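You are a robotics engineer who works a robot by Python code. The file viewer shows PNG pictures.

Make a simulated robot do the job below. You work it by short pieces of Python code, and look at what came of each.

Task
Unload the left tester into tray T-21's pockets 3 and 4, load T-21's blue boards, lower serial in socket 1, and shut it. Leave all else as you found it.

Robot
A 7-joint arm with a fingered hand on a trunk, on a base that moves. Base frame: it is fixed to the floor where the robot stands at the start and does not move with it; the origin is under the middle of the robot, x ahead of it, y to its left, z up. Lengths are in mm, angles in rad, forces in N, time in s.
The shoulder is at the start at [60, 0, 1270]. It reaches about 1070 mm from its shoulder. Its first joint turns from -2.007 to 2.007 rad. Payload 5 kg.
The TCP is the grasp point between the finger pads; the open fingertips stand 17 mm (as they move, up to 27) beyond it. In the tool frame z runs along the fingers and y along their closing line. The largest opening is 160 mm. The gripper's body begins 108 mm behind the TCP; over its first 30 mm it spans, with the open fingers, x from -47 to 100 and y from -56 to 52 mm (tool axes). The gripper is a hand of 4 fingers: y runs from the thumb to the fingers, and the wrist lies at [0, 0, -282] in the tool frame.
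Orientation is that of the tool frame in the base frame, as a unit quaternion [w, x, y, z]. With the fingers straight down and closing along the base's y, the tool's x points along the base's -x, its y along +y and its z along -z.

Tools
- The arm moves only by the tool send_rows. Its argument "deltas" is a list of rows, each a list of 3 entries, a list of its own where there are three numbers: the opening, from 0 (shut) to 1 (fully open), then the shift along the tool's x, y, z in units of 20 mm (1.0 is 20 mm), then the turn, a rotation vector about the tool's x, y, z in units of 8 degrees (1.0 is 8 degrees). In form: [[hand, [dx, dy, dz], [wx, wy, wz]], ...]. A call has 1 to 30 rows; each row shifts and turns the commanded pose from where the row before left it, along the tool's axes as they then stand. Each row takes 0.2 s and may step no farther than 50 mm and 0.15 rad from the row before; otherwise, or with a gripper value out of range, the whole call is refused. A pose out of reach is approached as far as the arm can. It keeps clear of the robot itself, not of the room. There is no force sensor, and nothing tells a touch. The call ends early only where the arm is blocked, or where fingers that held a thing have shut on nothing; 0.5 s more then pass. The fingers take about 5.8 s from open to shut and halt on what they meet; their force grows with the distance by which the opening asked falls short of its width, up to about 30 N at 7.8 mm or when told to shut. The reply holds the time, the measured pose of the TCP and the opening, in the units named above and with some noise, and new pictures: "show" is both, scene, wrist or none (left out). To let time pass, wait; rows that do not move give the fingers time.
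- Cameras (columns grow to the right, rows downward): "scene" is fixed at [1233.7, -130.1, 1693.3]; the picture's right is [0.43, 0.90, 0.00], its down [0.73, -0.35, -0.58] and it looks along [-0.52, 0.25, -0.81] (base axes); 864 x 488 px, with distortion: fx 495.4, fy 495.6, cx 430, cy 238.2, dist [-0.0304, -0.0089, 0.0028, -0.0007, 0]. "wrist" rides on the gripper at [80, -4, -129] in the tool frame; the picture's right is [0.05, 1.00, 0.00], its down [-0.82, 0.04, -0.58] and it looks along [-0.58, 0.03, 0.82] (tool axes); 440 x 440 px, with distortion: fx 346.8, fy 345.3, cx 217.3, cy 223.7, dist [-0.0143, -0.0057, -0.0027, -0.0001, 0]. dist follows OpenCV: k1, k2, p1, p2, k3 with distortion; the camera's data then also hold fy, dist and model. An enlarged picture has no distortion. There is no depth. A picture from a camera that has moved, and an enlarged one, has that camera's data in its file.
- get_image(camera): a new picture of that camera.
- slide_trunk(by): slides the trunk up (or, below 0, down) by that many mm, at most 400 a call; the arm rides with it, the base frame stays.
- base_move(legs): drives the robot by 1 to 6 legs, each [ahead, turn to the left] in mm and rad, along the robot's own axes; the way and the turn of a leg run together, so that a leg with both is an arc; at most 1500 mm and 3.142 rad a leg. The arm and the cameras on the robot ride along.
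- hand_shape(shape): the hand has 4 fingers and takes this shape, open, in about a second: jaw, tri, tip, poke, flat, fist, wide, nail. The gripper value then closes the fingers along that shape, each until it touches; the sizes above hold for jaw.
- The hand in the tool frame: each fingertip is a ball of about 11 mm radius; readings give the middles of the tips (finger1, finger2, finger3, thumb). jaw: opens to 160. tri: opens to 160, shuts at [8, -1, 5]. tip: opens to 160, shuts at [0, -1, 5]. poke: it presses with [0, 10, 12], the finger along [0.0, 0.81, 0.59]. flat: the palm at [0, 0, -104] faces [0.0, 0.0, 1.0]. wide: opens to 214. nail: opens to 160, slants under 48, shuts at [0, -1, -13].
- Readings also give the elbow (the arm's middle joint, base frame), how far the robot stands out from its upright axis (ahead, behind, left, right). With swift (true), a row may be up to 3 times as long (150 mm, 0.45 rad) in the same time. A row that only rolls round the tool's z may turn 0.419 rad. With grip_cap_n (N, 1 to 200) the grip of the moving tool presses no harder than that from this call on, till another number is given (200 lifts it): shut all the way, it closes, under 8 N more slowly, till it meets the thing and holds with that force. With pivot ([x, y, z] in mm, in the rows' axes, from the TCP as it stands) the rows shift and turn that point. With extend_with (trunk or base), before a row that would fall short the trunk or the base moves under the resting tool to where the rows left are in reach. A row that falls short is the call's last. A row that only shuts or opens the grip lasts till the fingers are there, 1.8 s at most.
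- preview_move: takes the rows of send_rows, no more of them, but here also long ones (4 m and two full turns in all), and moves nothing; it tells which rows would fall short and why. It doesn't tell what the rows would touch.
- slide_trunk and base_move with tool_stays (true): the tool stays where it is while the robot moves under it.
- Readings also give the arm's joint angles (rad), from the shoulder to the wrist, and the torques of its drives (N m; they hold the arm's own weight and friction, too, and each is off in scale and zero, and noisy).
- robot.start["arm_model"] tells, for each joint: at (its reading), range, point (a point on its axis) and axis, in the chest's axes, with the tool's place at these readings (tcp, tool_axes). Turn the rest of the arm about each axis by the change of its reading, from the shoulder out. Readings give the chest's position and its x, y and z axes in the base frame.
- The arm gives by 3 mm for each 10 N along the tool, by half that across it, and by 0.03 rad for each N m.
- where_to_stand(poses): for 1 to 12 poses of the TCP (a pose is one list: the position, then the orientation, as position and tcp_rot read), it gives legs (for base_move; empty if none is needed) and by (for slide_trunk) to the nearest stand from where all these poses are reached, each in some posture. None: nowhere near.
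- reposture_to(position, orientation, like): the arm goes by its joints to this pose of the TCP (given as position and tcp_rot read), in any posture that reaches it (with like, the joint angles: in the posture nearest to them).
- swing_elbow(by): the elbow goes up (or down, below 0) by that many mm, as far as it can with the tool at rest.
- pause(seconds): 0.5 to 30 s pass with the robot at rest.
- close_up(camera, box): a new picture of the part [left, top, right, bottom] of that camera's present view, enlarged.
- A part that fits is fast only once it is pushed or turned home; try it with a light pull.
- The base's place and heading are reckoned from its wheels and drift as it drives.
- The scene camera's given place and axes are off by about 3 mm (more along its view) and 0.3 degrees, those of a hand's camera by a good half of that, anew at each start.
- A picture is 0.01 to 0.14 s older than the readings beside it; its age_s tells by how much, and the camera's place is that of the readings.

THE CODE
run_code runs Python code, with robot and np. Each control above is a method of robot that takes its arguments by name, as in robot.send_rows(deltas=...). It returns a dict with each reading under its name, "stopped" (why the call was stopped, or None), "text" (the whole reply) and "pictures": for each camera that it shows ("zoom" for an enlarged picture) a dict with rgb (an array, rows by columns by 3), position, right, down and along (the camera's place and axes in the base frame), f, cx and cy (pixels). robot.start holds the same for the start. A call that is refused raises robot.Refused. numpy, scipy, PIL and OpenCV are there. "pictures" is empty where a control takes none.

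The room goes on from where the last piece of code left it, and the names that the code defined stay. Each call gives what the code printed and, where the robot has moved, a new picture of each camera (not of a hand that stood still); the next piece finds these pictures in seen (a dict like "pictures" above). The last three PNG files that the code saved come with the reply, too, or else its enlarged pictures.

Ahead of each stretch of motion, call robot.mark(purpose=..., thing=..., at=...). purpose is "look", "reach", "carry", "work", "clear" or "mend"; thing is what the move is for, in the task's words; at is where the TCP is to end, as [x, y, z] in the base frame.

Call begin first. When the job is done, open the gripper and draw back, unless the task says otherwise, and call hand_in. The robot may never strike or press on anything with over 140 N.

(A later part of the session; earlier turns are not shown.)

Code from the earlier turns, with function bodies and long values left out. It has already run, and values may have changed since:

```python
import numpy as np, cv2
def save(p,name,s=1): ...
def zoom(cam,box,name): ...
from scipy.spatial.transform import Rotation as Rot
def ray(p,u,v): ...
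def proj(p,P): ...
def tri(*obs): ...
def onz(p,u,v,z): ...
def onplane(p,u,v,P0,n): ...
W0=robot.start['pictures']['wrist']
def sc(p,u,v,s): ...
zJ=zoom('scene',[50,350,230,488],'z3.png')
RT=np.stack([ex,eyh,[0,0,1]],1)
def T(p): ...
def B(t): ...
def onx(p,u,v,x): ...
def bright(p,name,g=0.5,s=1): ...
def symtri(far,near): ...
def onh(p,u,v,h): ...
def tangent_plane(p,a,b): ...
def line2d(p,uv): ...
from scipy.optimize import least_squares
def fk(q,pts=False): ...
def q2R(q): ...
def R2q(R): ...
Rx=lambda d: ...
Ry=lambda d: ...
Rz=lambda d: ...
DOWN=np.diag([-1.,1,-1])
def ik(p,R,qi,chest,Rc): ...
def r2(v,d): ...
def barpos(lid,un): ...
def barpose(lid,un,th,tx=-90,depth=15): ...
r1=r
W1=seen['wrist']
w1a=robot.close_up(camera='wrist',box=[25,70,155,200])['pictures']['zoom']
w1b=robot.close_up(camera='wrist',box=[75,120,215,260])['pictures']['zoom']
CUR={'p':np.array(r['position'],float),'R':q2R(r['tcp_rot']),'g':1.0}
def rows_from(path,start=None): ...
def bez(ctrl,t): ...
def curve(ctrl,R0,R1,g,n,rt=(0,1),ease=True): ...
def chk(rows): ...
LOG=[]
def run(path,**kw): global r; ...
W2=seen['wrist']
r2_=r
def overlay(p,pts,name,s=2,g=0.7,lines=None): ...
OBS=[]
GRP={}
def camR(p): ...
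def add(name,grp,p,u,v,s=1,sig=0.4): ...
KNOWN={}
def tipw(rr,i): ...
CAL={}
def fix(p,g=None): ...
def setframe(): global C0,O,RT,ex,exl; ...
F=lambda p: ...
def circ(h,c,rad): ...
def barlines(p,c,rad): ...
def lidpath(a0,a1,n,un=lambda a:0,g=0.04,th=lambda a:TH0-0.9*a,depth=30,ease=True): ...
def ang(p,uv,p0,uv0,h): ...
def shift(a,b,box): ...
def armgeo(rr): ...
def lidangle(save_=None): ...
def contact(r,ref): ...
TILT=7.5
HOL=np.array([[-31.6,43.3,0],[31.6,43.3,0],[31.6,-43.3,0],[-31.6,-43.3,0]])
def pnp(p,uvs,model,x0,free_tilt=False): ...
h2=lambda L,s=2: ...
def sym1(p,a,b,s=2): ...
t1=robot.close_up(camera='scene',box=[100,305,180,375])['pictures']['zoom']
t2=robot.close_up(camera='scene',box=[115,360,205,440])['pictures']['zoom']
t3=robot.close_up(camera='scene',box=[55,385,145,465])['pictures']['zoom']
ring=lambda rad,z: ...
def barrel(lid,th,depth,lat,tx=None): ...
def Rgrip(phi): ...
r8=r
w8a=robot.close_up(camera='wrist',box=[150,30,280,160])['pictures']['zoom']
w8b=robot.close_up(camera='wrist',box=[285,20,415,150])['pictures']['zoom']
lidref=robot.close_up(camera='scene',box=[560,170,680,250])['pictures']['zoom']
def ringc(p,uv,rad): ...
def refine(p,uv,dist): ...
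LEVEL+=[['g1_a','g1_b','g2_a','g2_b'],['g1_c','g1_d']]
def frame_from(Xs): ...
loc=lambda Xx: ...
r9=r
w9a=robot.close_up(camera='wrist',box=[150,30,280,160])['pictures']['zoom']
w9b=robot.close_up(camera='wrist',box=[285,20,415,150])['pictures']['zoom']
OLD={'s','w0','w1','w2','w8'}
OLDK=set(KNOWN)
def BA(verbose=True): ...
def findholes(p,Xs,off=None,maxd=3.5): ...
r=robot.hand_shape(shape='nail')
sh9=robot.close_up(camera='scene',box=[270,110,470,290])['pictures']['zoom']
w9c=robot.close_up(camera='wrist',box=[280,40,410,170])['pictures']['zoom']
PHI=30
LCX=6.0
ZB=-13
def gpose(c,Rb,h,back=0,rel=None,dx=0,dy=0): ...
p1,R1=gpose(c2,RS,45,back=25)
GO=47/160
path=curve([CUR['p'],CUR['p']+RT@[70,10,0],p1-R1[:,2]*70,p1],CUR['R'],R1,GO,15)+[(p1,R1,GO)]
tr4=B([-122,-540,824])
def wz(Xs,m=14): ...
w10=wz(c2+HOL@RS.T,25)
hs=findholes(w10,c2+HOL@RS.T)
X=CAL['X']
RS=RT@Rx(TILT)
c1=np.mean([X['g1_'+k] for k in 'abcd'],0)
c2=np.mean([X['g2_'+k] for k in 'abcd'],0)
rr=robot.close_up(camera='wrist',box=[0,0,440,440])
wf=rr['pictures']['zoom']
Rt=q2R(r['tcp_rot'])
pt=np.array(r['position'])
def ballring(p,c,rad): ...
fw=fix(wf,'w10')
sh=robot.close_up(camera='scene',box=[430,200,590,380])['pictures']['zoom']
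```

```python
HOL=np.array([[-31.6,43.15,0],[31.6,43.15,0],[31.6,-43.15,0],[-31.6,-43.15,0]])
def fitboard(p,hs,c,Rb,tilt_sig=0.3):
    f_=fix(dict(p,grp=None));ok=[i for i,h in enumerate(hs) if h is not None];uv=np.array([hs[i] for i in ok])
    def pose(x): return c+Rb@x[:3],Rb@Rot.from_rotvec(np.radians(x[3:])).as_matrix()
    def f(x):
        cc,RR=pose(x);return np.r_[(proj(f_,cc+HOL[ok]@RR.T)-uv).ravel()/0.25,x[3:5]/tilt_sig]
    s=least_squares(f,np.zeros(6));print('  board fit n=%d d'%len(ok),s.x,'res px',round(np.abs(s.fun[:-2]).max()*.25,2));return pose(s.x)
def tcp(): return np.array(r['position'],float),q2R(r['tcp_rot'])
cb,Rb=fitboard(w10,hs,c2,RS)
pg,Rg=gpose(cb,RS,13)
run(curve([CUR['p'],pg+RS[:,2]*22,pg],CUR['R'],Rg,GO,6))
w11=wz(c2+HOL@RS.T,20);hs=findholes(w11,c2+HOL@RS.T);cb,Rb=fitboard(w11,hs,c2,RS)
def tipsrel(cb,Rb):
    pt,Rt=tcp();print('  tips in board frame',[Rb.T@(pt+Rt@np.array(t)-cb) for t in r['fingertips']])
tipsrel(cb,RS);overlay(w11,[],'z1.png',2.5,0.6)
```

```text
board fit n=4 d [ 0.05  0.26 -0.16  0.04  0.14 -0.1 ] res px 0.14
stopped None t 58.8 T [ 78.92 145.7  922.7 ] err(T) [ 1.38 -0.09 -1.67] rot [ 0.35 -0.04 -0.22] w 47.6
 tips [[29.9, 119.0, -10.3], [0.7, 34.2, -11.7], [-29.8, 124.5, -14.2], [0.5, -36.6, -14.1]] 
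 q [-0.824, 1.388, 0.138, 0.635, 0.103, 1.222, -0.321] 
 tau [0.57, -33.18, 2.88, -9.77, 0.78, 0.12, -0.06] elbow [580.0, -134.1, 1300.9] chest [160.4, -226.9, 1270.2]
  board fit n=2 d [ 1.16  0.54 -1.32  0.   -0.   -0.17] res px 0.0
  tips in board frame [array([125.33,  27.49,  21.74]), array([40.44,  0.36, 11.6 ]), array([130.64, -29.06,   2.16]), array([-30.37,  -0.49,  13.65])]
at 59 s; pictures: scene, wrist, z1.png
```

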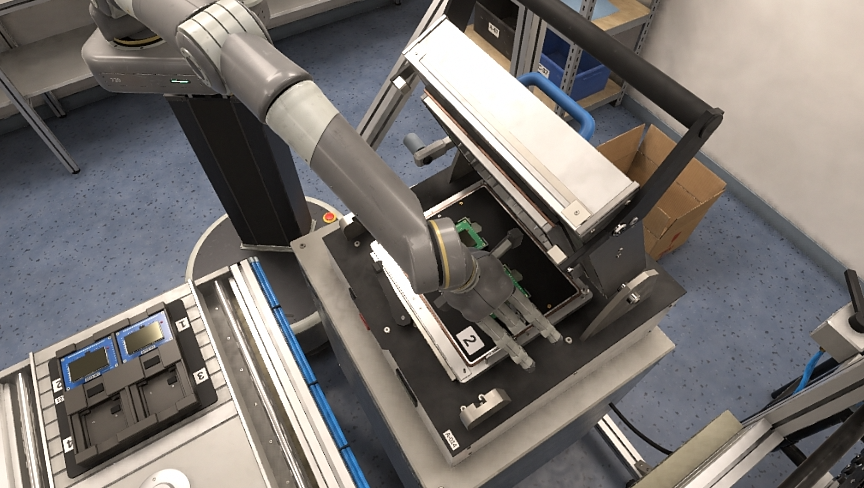

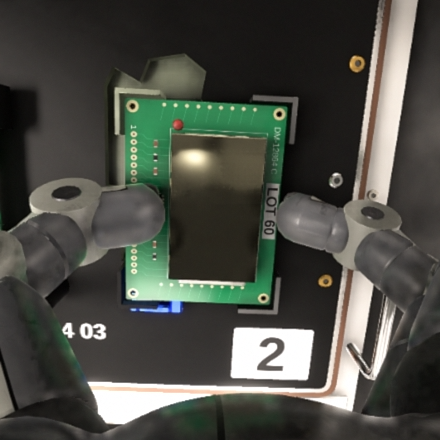

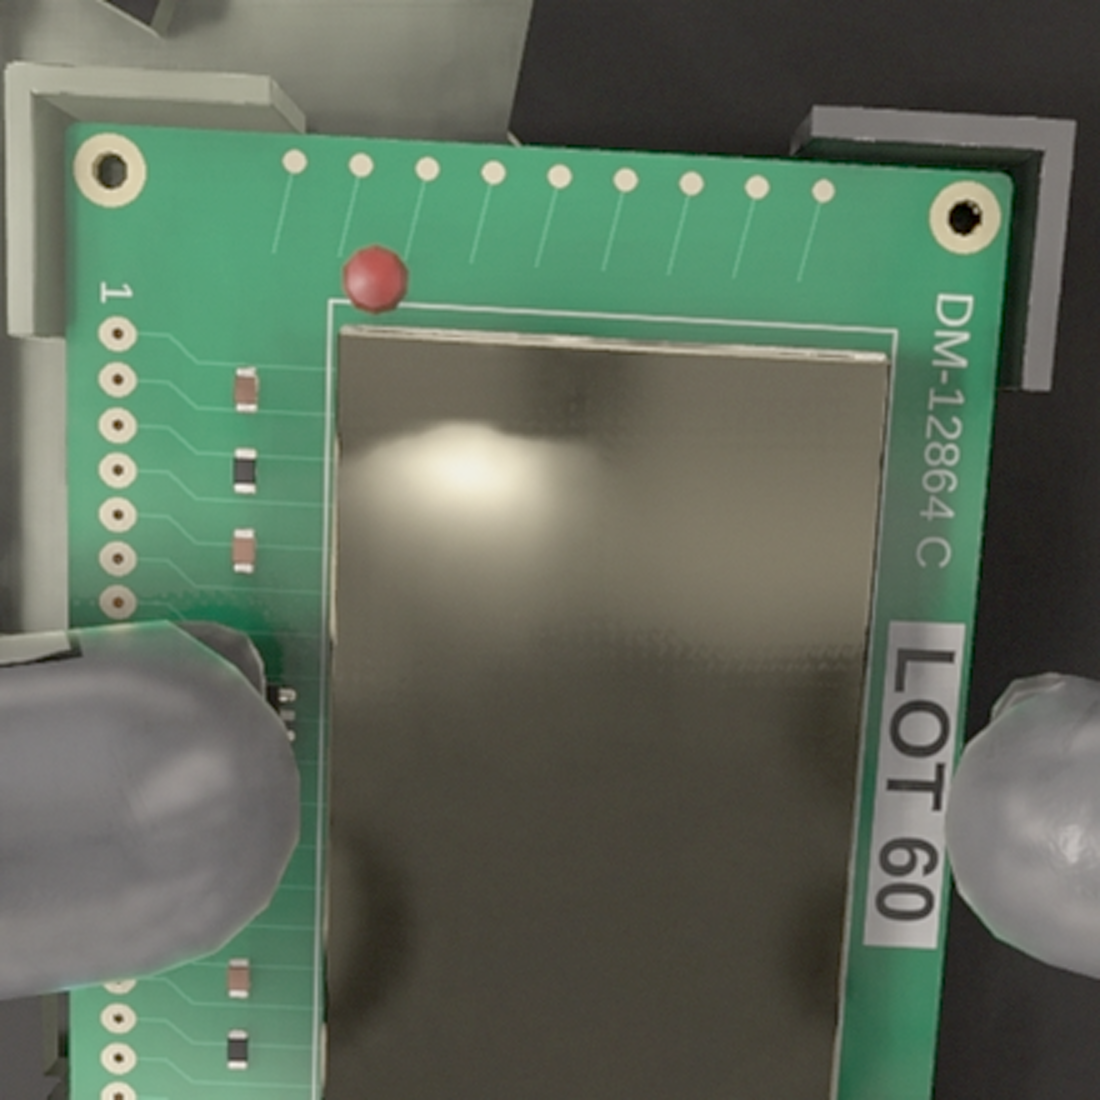

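```python
pt,Rt=tcp();CAMT=(Rt.T@(seen['wrist']['position']-pt),Rt.T@camR(seen['wrist']));print(CAMT)
def wz(Xs,m=14):
    pt,Rt=tcp();R=Rt@CAMT[1];p=dict(W0,position=pt+Rt@CAMT[0],right=R[:,0],down=R[:,1],along=R[:,2],grp=None)
    uv=proj(fix(p),Xs);lo=uv.min(0)-m;hi=uv.max(0)+m;c=(lo+hi)/2;h=min(max(hi-lo)/2,220);c=np.clip(c,h,440-h)
    return robot.close_up(camera='wrist',box=[int(c[0]-h),int(c[1]-h),int(c[0]+h),int(c[1]+h)])['pictures']['zoom']
def meas(c,Rb,tilt_sig=0.3,m=24,maxd=3.5):
    w=wz(c+HOL@Rb.T,m);hs=findholes(w,c+HOL@Rb.T,maxd=maxd);cc,RR=fitboard(w,hs,c,Rb,tilt_sig);return cc,RR,w
cb,Rb,w11=meas(c2,RS);tipsrel(cb,Rb);overlay(w11,[],'z1.png',2.5,0.6)
za=robot.close_up(camera='wrist',box=[110,170,190,250])['pictures']['zoom'];zb=robot.close_up(camera='wrist',box=[250,170,330,250])['pictures']['zoom']
overlay({'rgb':np.hstack([za['rgb'],zb['rgb']])},[],'z2.png',2,0.5)
```

```text
(array([  81.15,   -2.24, -128.97]), array([[ 0.05, -0.81, -0.58],
       [ 1.  ,  0.04,  0.03],
       [ 0.  , -0.58,  0.81]]))
  board fit n=4 d [ 1.16  0.58 -1.35 -0.08  0.05 -0.18] res px 0.04
  tips in board frame [array([125.23,  27.81,  21.93]), array([40.43,  0.43, 11.67]), array([130.73, -28.69,   2.27]), array([-30.37,  -0.64,  13.65])]
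at 59 s; pictures: z1.png, z2.png
```

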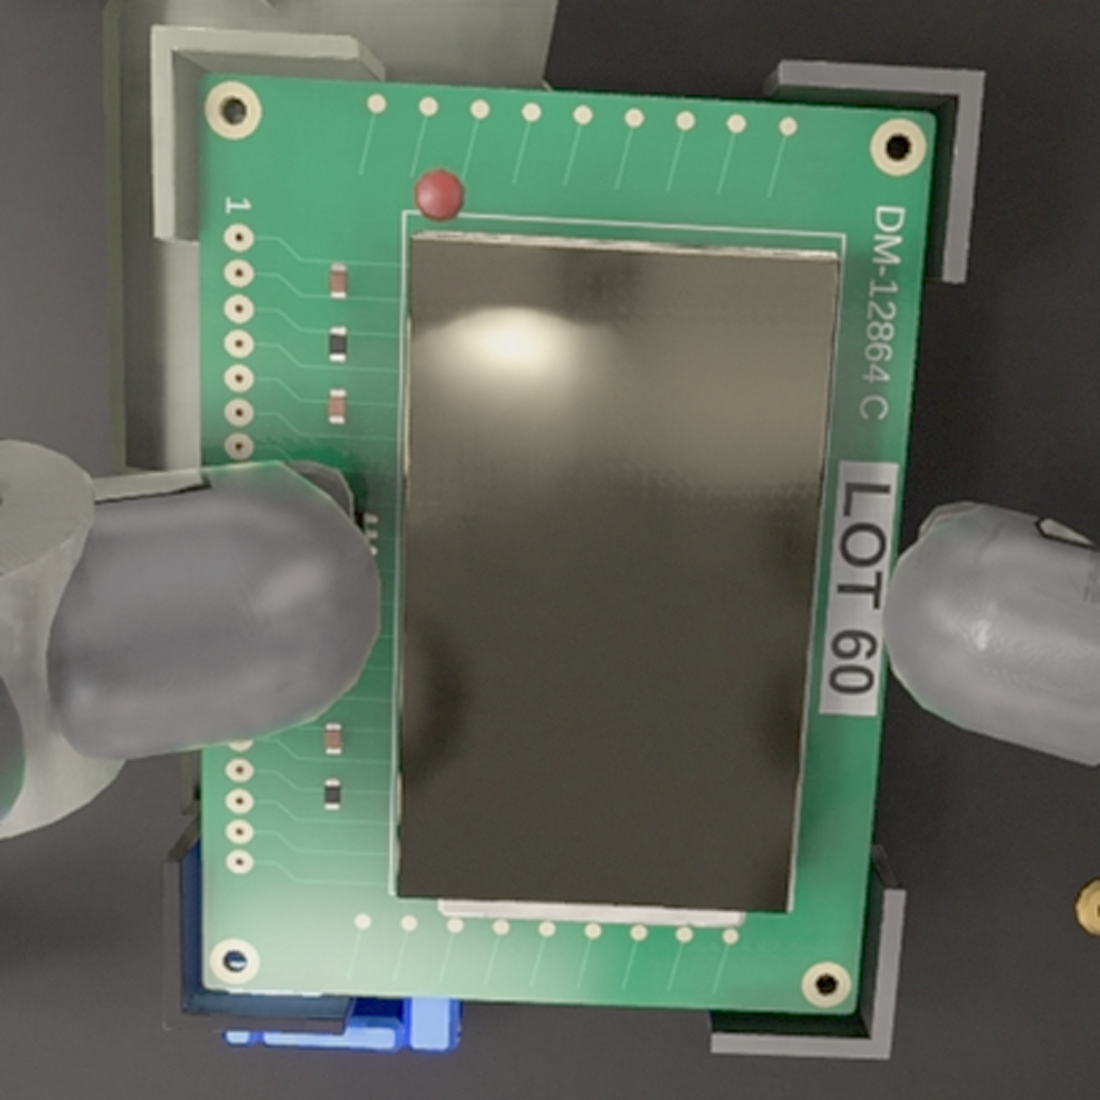

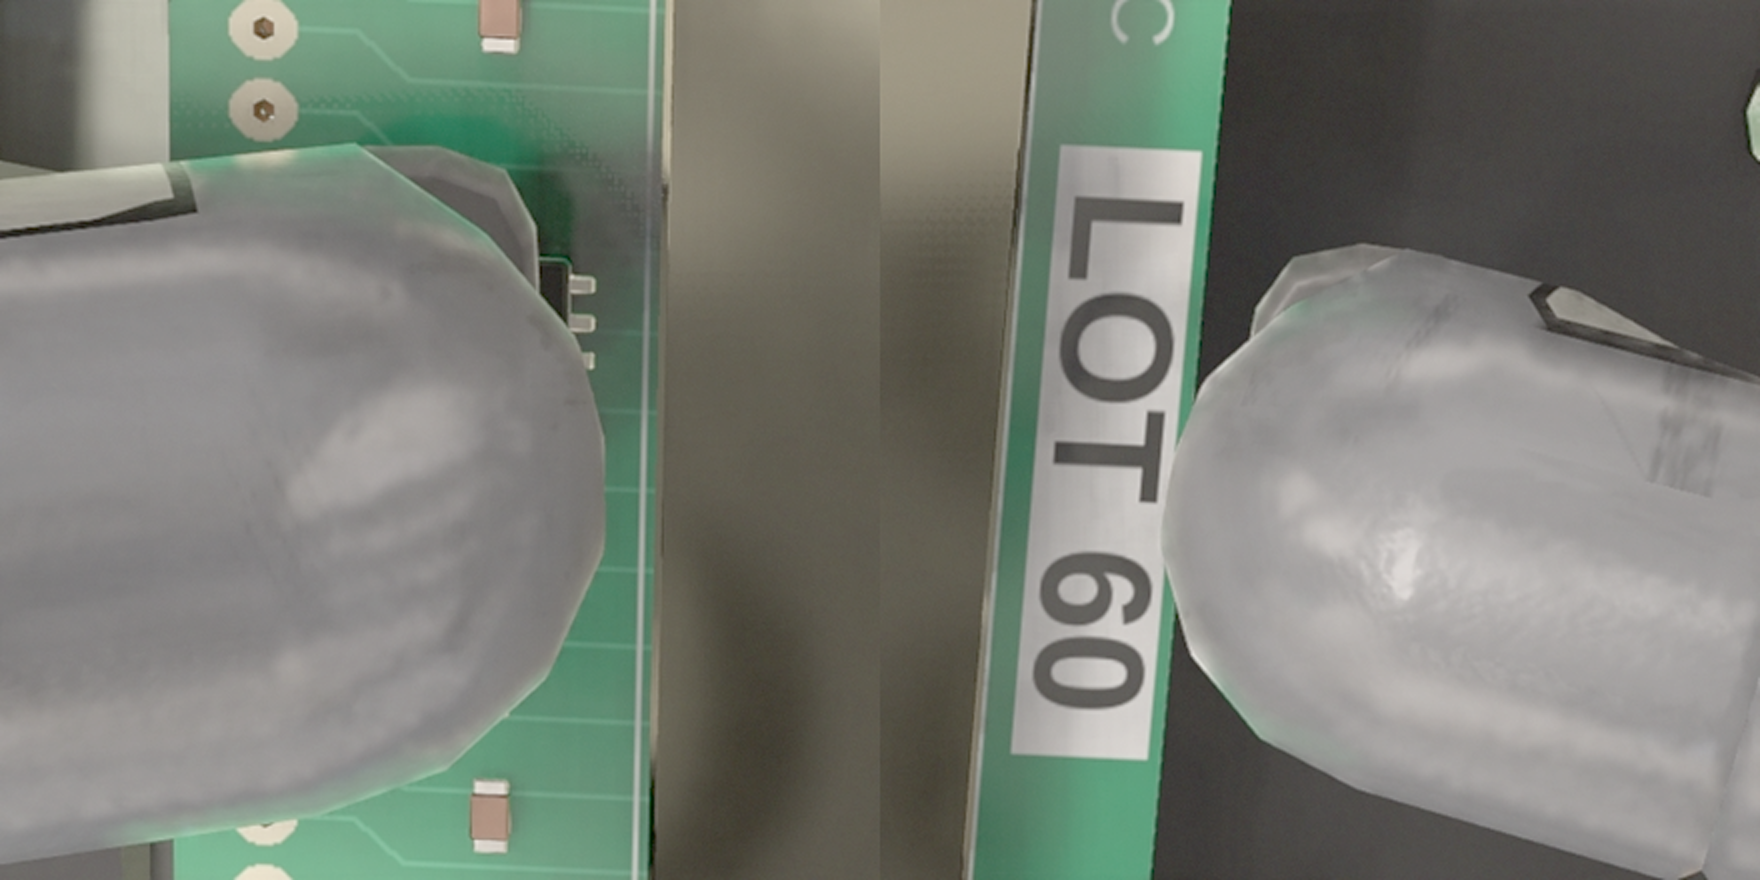

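```python
def mt(rr,p):
    pt,Rt=np.array(rr['position']),q2R(rr['tcp_rot']);return Rt.T@(p['position']-pt),Rt.T@camR(p)
L=[mt(robot.start,W0),mt(r1,W1),mt(r2_,W2),mt(r8,w8a),mt(r9,w9a),mt(LOG[-2],w10),mt(r,w11),mt(r,seen['wrist'])]
for a,b in L: print(a,np.degrees(Rot.from_matrix(b@L[0][1].T).as_rotvec()))
g=robot.get_image(camera='wrist');print(g['text'],g['pictures']['wrist']['position'],w11['position'],seen['wrist']['position'])
```

```text
[  80.41   -4.54 -129.1 ] [0. 0. 0.]
[  78.55   -4.14 -128.9 ] [ 0.05 -0.05  0.04]
[  79.38   -4.29 -129.87] [-0.06 -0.03 -0.25]
[  79.54   -4.19 -128.91] [-0.06 -0.04 -0.03]
[  79.08   -2.97 -129.27] [-0.02 -0.04 -0.05]
[  78.9    -3.91 -128.8 ] [ 0.19 -0.17 -0.24]
[  81.15   -2.24 -128.97] [ 0.15 -0.24 -0.22]
[  81.15   -2.24 -128.97] [ 0.15 -0.24 -0.22]
taken [ 907.2  152.3 1075. ] [ 907.2  152.3 1075. ] [ 907.2  152.3 1075. ]
at 59 s; pictures: none, as the robot has not moved
```

```python
MT0=np.array([79.7,-4.0,-129.1]);MR0=Rot.from_matrix([b for a,b in L[:7]]).mean().as_matrix()
xm=CAL['x'];MT=MT0+MR0@(xm[9:12]*[1.7,1.7,2.5]);MR=MR0@Rot.from_rotvec(xm[12:15]*0.003).as_matrix()
def hand(): return CUR['p'],q2R(r['tcp_rot'])
def hcam(p):
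    pt,Rt=hand();R=Rt@MR;return dict(p,position=pt+Rt@MT,right=R[:,0],down=R[:,1],along=R[:,2])
def wz(Xs,m=14):
    uv=proj(hcam(W0),Xs);lo=uv.min(0)-m;hi=uv.max(0)+m;c=(lo+hi)/2;h=min(max(hi-lo)/2,220);c=np.clip(c,h,440-h)
    return hcam(robot.close_up(camera='wrist',box=[int(c[0]-h),int(c[1]-h),int(c[0]+h),int(c[1]+h)])['pictures']['zoom'])
def findholes(p,Xs,maxd=4.5):
    out=[]
    for Xx in Xs:
        uv=proj(p,Xx)[0];d=(Xx-p['position'])@p['along'];rad=2.55*p['f']/d;H,W=p['rgb'].shape[:2];c=None
        if rad<uv[0]<W-rad and rad<uv[1]<H-rad:
            for o in ((0,0),(1,0),(-1,0),(0,1),(0,-1),(1,1),(-1,-1),(1,-1),(-1,1)):
                c=ringc(p,uv+np.array(o)*rad,rad)
                if c is not None:
                    c=ringc(p,c,rad)
                    if c is not None: break
        out.append(c if c is not None and np.linalg.norm(c-uv)<maxd/2.55*rad else None)
    return out
def fitboard(p,hs,c,Rb,tilt_sig=0.3):
    ok=[i for i,h in enumerate(hs) if h is not None];uv=np.array([hs[i] for i in ok])
    def pose(x): return c+Rb@x[:3],Rb@Rot.from_rotvec(np.radians(x[3:])).as_matrix()
    def f(x):
        cc,RR=pose(x);return np.r_[(proj(p,cc+HOL[ok]@RR.T)-uv).ravel()/0.15,x[3:5]/tilt_sig]
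    s=least_squares(f,np.zeros(6));print('  board fit n=%d d'%len(ok),s.x,'res px',round(np.abs(s.fun[:-2]).max()*.15,2));return pose(s.x)
def meas(c,Rb,tilt_sig=3,m=24,maxd=4.5):
    w=wz(c+HOL@Rb.T,m);hs=findholes(w,c+HOL@Rb.T,maxd=maxd);cc,RR=fitboard(w,hs,c,Rb,tilt_sig);return cc,RR,w
def tipsrel(cb,Rb):
    pt,Rt=hand();print('  tips in board frame',[Rb.T@(pt+Rt@np.array(t)-cb) for t in r['fingertips']])
def inhand(cb,Rb):
    pt,Rt=hand();return Rt.T@(cb-pt),Rt.T@Rb
def held():
    pt,Rt=hand();return pt+Rt@IH[0],Rt@IH[1]
cb,Rb,w=meas(c2,RS);tipsrel(cb,Rb)
p0=CUR['p'];Rg=CUR['R']
run([(p0+RS@[-1.8,-0.7,0.8],Rg,41/160),(p0+RS@[-1.8,-0.7,0.6],Rg,41/160),(p0+RS@[-1.8,-0.7,0],Rg,41/160),(p0+RS@[-1.8,-0.7,0],Rg,0)],grip_cap_n=6)
cb,Rb,w=meas(cb,Rb);tipsrel(cb,Rb);IH=inhand(cb,Rb);overlay(w,[],'z1.png',2,0.6)
```

```text
board fit n=4 d [-1.89 -0.07 -0.23  0.06  0.02 -0.33] res px 0.04
  tips in board frame [array([126.83,  29.16,  22.31]), array([42.1 ,  1.53, 12.17]), array([132.47, -27.38,   2.79]), array([-28.7 ,   0.27,  14.2 ])]
stopped None t 60.5 T [ 77.43 145.85 924.1 ] err(T) [ 1.69  0.76 -0.18] rot [ 0.21 -0.09  0.02] w 32.7
 tips [[30.6, 112.8, -5.3], [0.0, 24.8, -11.7], [-30.0, 113.2, -4.8], [0.0, -30.1, -14.1]] 
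 q [-0.82, 1.375, 0.141, 0.661, 0.108, 1.204, -0.321] 
 tau [-0.49, -32.28, 3.02, -8.82, 0.8, 0.17, -0.08] elbow [579.1, -133.0, 1308.8] chest [160.4, -227.1, 1270.2]
  board fit n=3 d [-0.77  0.28  0.34  0.19 -0.04  0.58] res px 0.0
  tips in board frame [array([119.8 ,  30.11,  17.42]), array([31.69, -0.28, 11.54]), array([120.02, -25.7 ,  -6.2 ]), array([-23.21,  -0.98,  13.7 ])]
at 60 s; pictures: scene, wrist, z1.png
```

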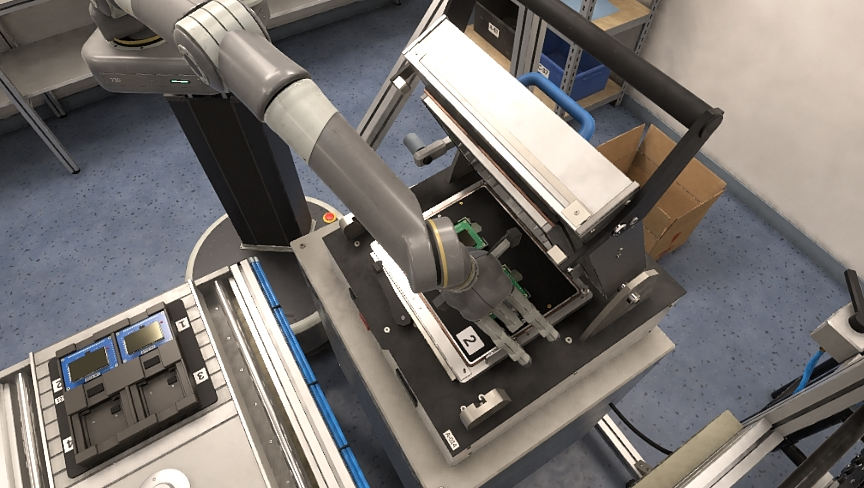

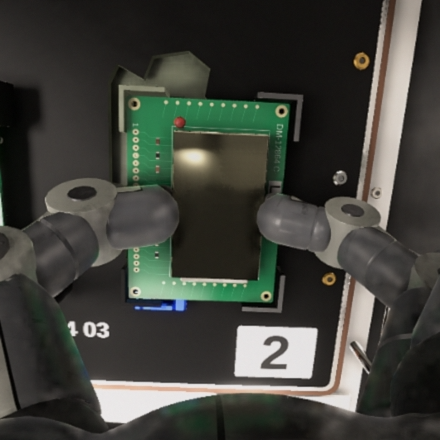

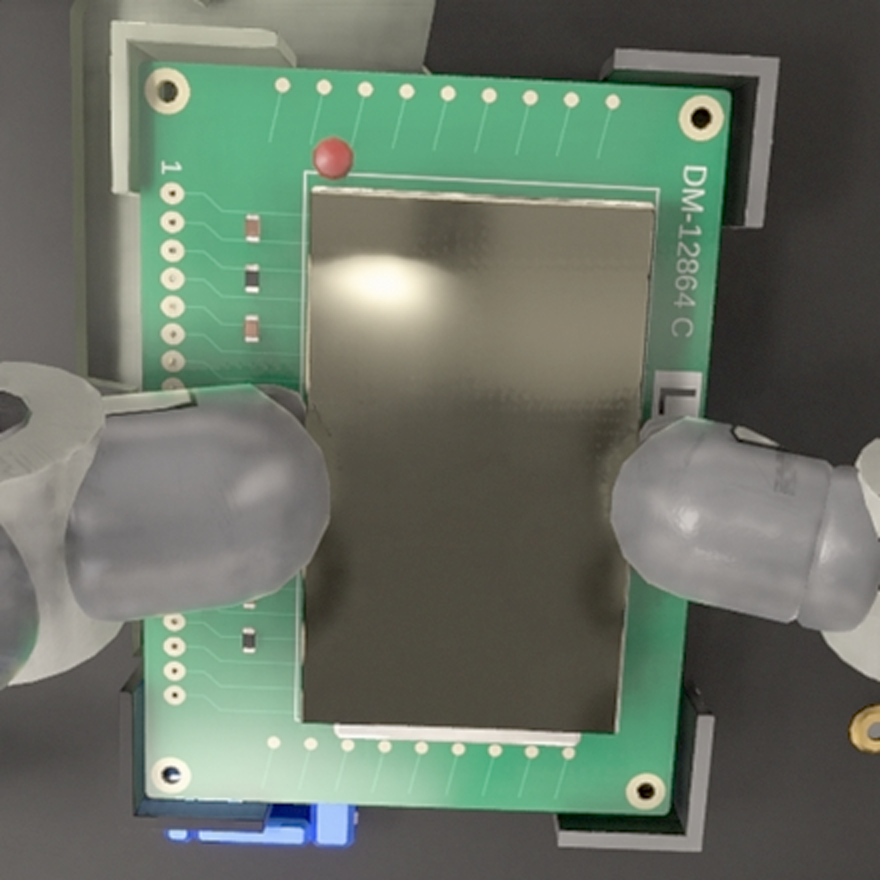

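```python
def pockets():
    X=CAL['X'];b1=np.mean([X['b1_'+k] for k in 'abcd'],0);b2=np.mean([X['b2_'+k] for k in 'abcd'],0);return b1,b2
b1,b2=pockets();print(T(b1),T(b2))
p4=b2+RT@[122,0,0];p3=b1+RT@[122,0,0]
robot.mark(purpose='carry',thing='green board from socket 2 to pocket 4',at=[float(x) for x in gpose(p4,RT,13)[0]])
p0=CUR['p'];SEAT2=(p0.copy(),CUR['R'].copy(),IH)
run([(p0+RS[:,2]*h,Rg,0) for h in (2,6,12)])
cb,Rb,w=meas(*held());tipsrel(cb,Rb);IH=inhand(cb,Rb);overlay(w,[],'z1.png',2,0.6)
```

```text
[-244.82 -438.66  822.92] [-244.9  -540.64  822.92]
stopped None t 61.6 T [ 76.9 144.6 936.9] err(T) [1.16 1.07 0.72] rot [ 0.29 -0.13 -0.16] w 30.7
 tips [[29.8, 106.3, -1.3], [0.0, 24.8, -11.7], [-29.5, 105.6, -1.7], [0.0, -30.1, -14.1]] 
 q [-0.817, 1.344, 0.143, 0.693, 0.11, 1.204, -0.319] 
 tau [-0.42, -34.33, 2.98, -11.33, 1.12, 0.35, -0.06] elbow [579.8, -135.4, 1320.7] chest [160.6, -226.9, 1270.1]
  board fit n=4 d [-0.12  0.42 -1.78 -0.13 -0.14 -0.2 ] res px 0.04
  tips in board frame [array([113.36,  30.87,  14.99]), array([31.85, -0.61, 13.25]), array([112.61, -24.03,  -7.42]), array([-23.05,  -1.52,  15.54])]
at 62 s; pictures: scene, wrist, z1.png
```

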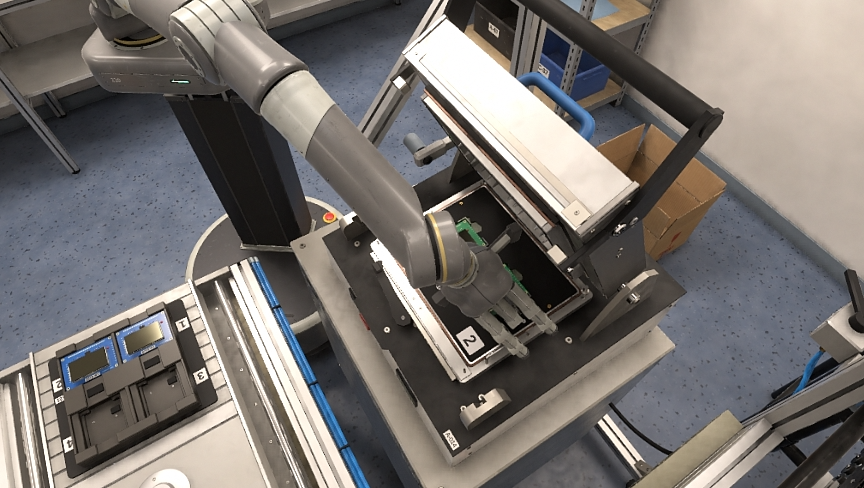

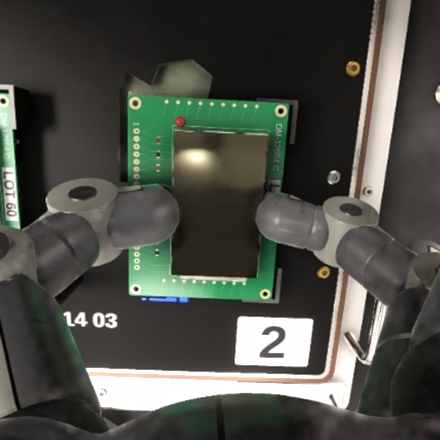

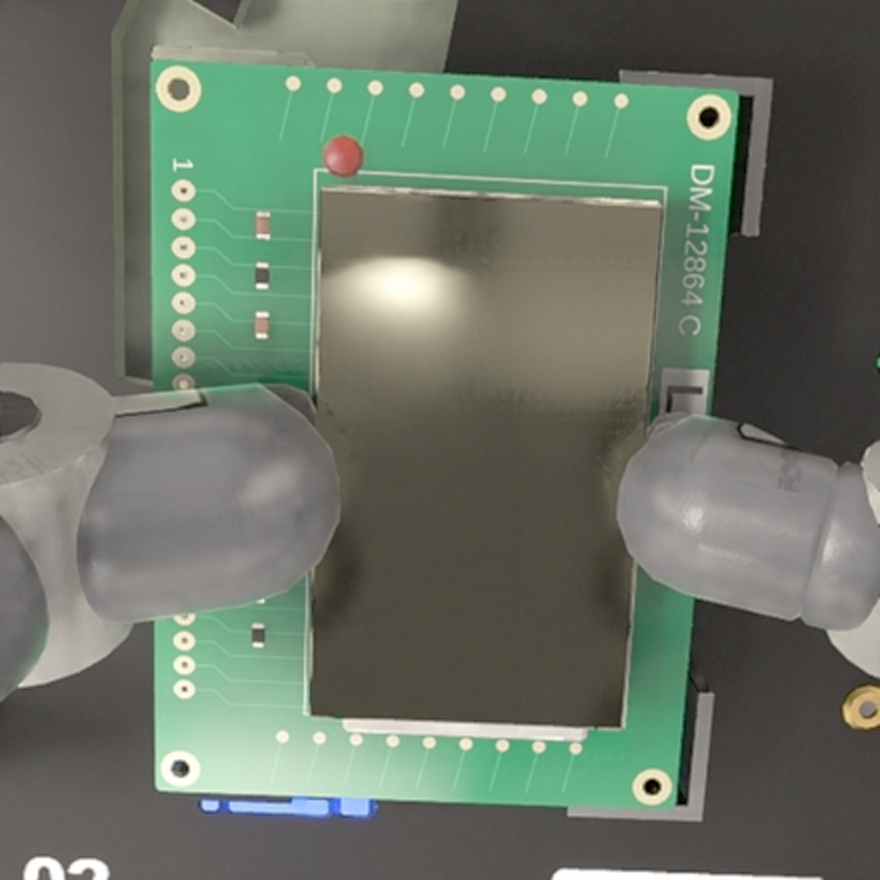

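```python
p0=CUR['p']
run([(p0-Rg[:,2]*h,Rg,0) for h in (4,10,16)])
cb,Rb,w=meas(*held());tipsrel(cb,Rb);IH=inhand(cb,Rb)
for nm,a_,b_ in (('plate line',(268,1020),(124,470)),):
    print(nm,tri(sc(fix(w1b),*a_,2.5),(fix(zJ),*b_)))
print('disc',T(CAL['X']['discscr']),T(onz(*sc(fix(w1b),963,1028,2.5),806)))
```

```text
stopped None t 62.7 T [ 77.7  135.87 951.  ] err(T) [1.96 0.34 0.97] rot [ 0.29 -0.13 -0.16] w 30.3
 tips [[30.2, 105.2, -0.1], [0.0, 24.8, -11.7], [-29.8, 105.0, -0.3], [-0.2, -30.0, -12.9]] 
 q [-0.805, 1.309, 0.143, 0.723, 0.105, 1.215, -0.328] 
 tau [-0.4, -33.81, 3.79, -10.38, 1.1, 0.32, -0.08] elbow [578.4, -139.2, 1332.4] chest [160.7, -226.8, 1270.1]
  board fit n=4 d [-0.12  0.05 -0.05  0.02 -0.21 -0.09] res px 0.05
  tips in board frame [array([112.38,  31.82,  13.67]), array([32.02, -0.61, 13.18]), array([112.14, -23.66,  -9.18]), array([-22.77,  -1.32,  14.49])]
plate line (array([ 851.5, -640.7,  816. ]), [3.9, 3.9])
disc [  10.97 -492.52  804.94] [  48.66 -491.67  806.  ]
at 63 s; pictures: scene, wrist, 116_zoom.png
```

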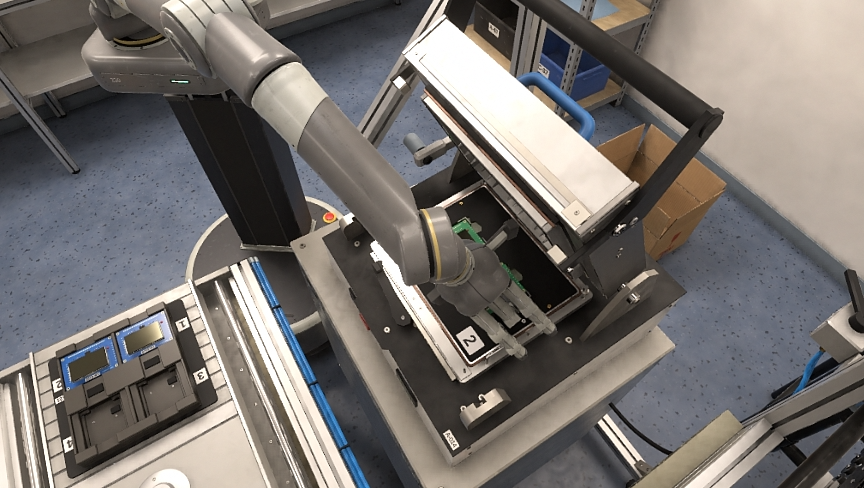

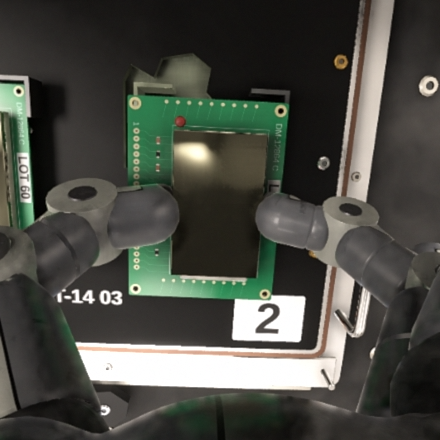

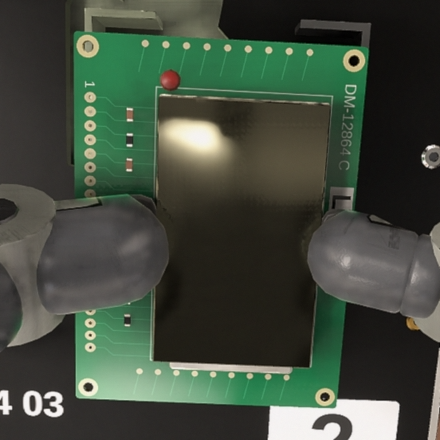

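```python
def ortho(p,c,Rb,h,xr,yr,k=8,g=0.55,grid=None,rect=None):
    xs=np.arange(xr[0],xr[1],1/k)+.5/k;ys=np.arange(yr[1],yr[0],-1/k)-.5/k
    XX,YY=np.meshgrid(xs,ys);Pw=c+np.stack([XX,YY,XX*0+h],-1).reshape(-1,3)@Rb.T-p['position']
    z=Pw@p['along'];u=(Pw@p['right'])/z*p['f']+p['cx'];v=(Pw@p['down'])/z*p.get('fy',p['f'])+p['cy']
    a=cv2.remap((255*(p['rgb']/255.)**g).astype(np.uint8),u.reshape(XX.shape).astype(np.float32),v.reshape(XX.shape).astype(np.float32),cv2.INTER_CUBIC)
    px=lambda x,y:(int(round((x-xr[0])*k)),int(round((yr[1]-y)*k)))
    for (cx,cy,hx,hy) in rect or []:
        for sx in (-1,1):
            for sy in (-1,1):
                cv2.line(a,px(cx+sx*hx,cy+sy*(hy-8)),px(cx+sx*hx,cy+sy*(hy-18)),(255,0,0),1);cv2.line(a,px(cx+sx*(hx-8),cy+sy*hy),px(cx+sx*(hx-18),cy+sy*hy),(255,0,0),1)
    return a
R_=[(0,0,36.2,47.7)]
ims=[ortho(fix(t1),b1,RT,3,(-50,50),(-60,60),6,rect=R_),ortho(fix(t2),p3,RT,3,(-50,50),(-60,60),6,rect=R_),ortho(fix(t3),p4,RT,3,(-50,50),(-60,60),6,rect=R_)]
save(np.hstack(ims),'z1.png')
ims=[ortho(fix(w1a),b1,RT,3,(-50,50),(-60,60),6,rect=R_),ortho(fix(w1b),p3,RT,3,(-50,50),(-60,60),6,rect=R_),ortho(fix(w1b),p4,RT,3,(-50,50),(-60,60),6,rect=R_)]
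save(np.hstack(ims),'z2.png')
for k in ('b1_a','b1_b','b2_c','b2_d','scr3a','scr3b','scr4a','scr4b'): print(k,T(CAL['X'][k]))
```

```text
b1_a [-276.53 -395.15  823.59]
b1_b [-213.05 -395.3   822.93]
b2_c [-213.16 -584.02  822.82]
b2_d [-276.74 -584.26  822.68]
scr3a [-134.91 -458.4   809.77]
scr3b [-126.74 -420.7   809.89]
scr4a [-134.78 -560.79  809.73]
scr4b [-126.69 -522.82  809.59]
at 63 s; pictures: z1.png, z2.png
```

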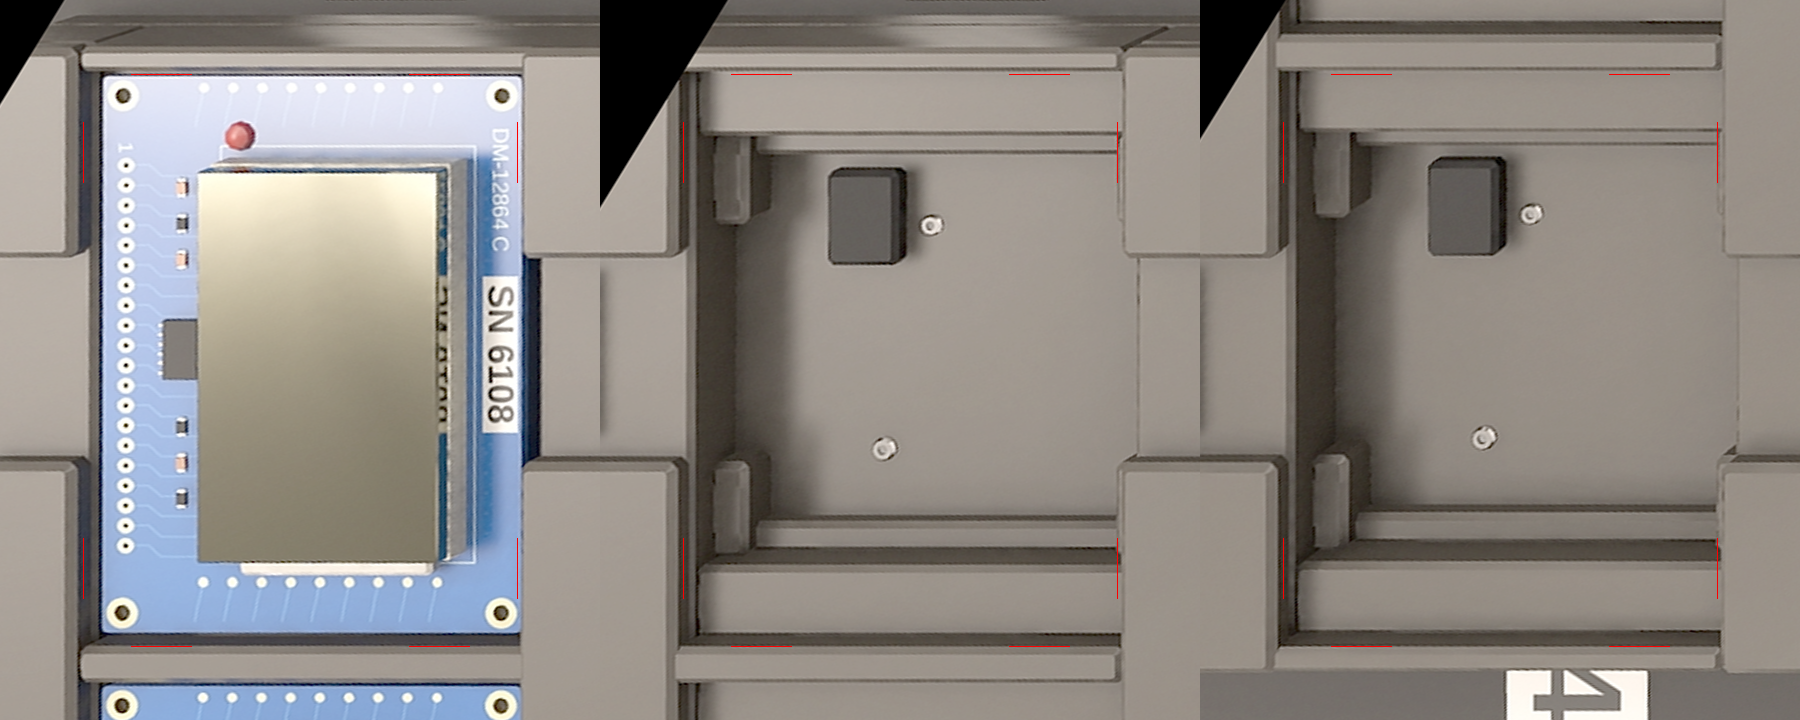

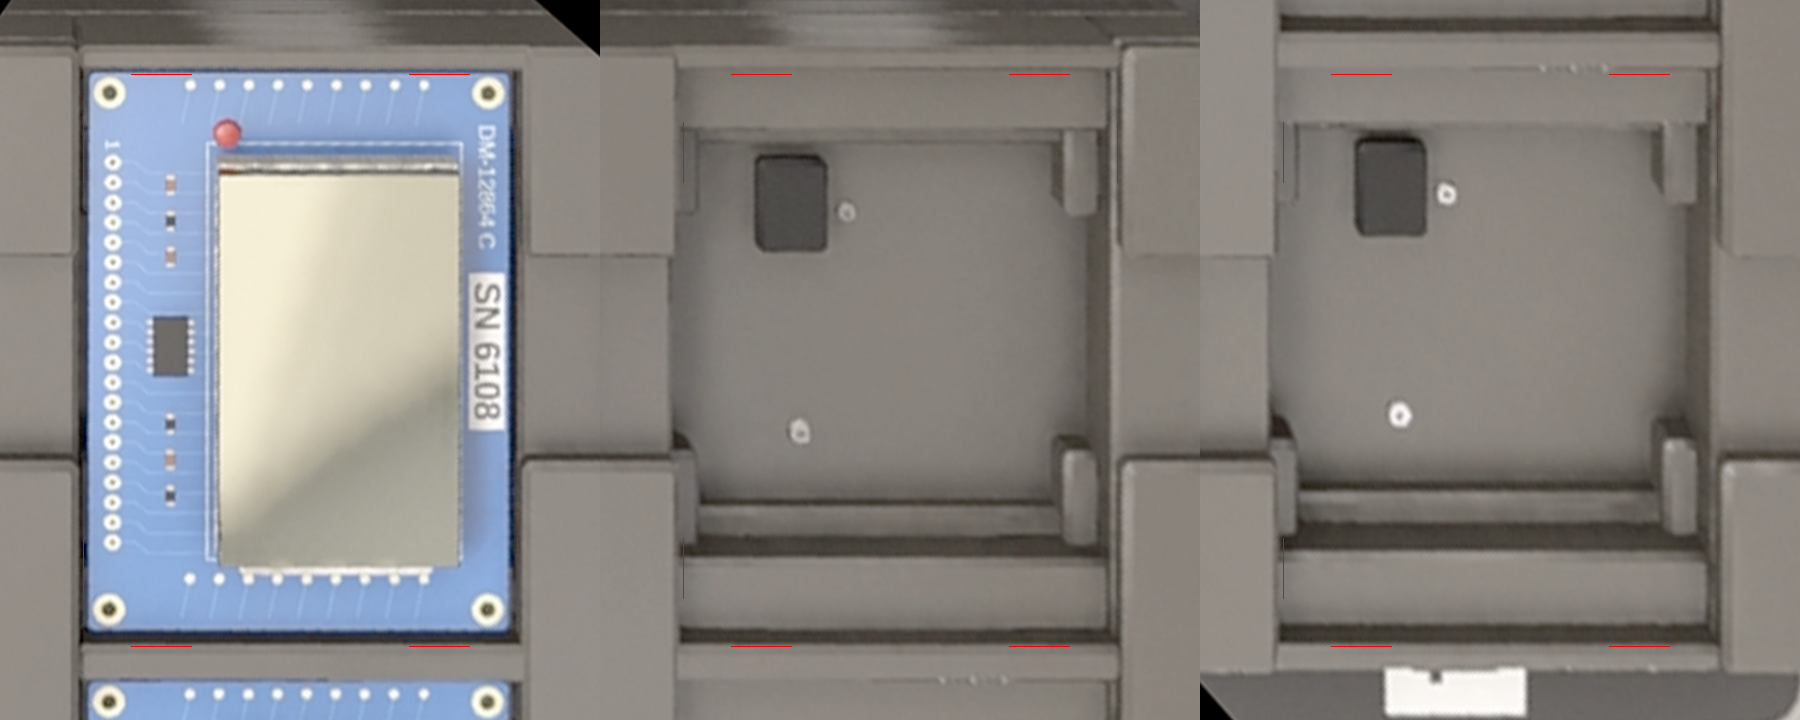

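```python
def tcp_for(c,Rb):
    R=Rb@IH[1].T;return c-R@IH[0],R
def cmdR(Rwant): return Rwant@q2R(r['tcp_rot']).T@CUR['R']
ph,Rh=tcp_for(p4+[0,0,55],RT)
p0=CUR['p']
path=curve([p0,p0-Rg[:,2]*130,B([-20,-330,1080]),ph+[0,20,120],ph],CUR['R'],cmdR(Rh),0,26)
print(chk(rows_from(path)));run(path)
def traymeas():
    # blue boards' holes as seen from the hand
    pts=np.vstack([b1+HOL@RT.T,b2+HOL@RT.T]);w=hcam(robot.close_up(camera='wrist',box=[0,0,440,440])['pictures']['zoom'])
    return w,findholes(w,pts,maxd=9),pts
w,hs,pts=traymeas();print(hs);overlay(w,pts,'z1.png',2.5,0.6)
cb,Rb,w=meas(*held());IH=inhand(cb,Rb)
```

```text
(np.float64(47.78348567189929), np.float64(0.006481181842884305))
stopped None t 68.4 T [-115.59 -536.58  880.9 ] err(T) [0.15 0.21 0.48] rot [ 0.11 -0.15 -0.04] w 30.6
 tips [[29.0, 94.5, 4.0], [0.0, 24.8, -11.7], [-30.0, 96.4, 5.3], [-0.2, -30.0, -12.9]] 
 q [0.101, 1.248, 0.026, 1.002, -0.103, 1.386, -1.25] 
 tau [-0.3, -31.58, 1.94, -9.23, 0.76, 0.66, -0.04] elbow [524.1, -472.4, 1355.9] chest [160.5, -227.2, 1270.6]
[None, None, array([51.77, 79.42]), None, None, array([ 53.2 , 107.54]), None, None]
  board fit n=4 d [-0.02  0.03 -0.04  0.05 -0.68 -0.31] res px 0.12
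at 68 s; pictures: scene, wrist, z1.png
```

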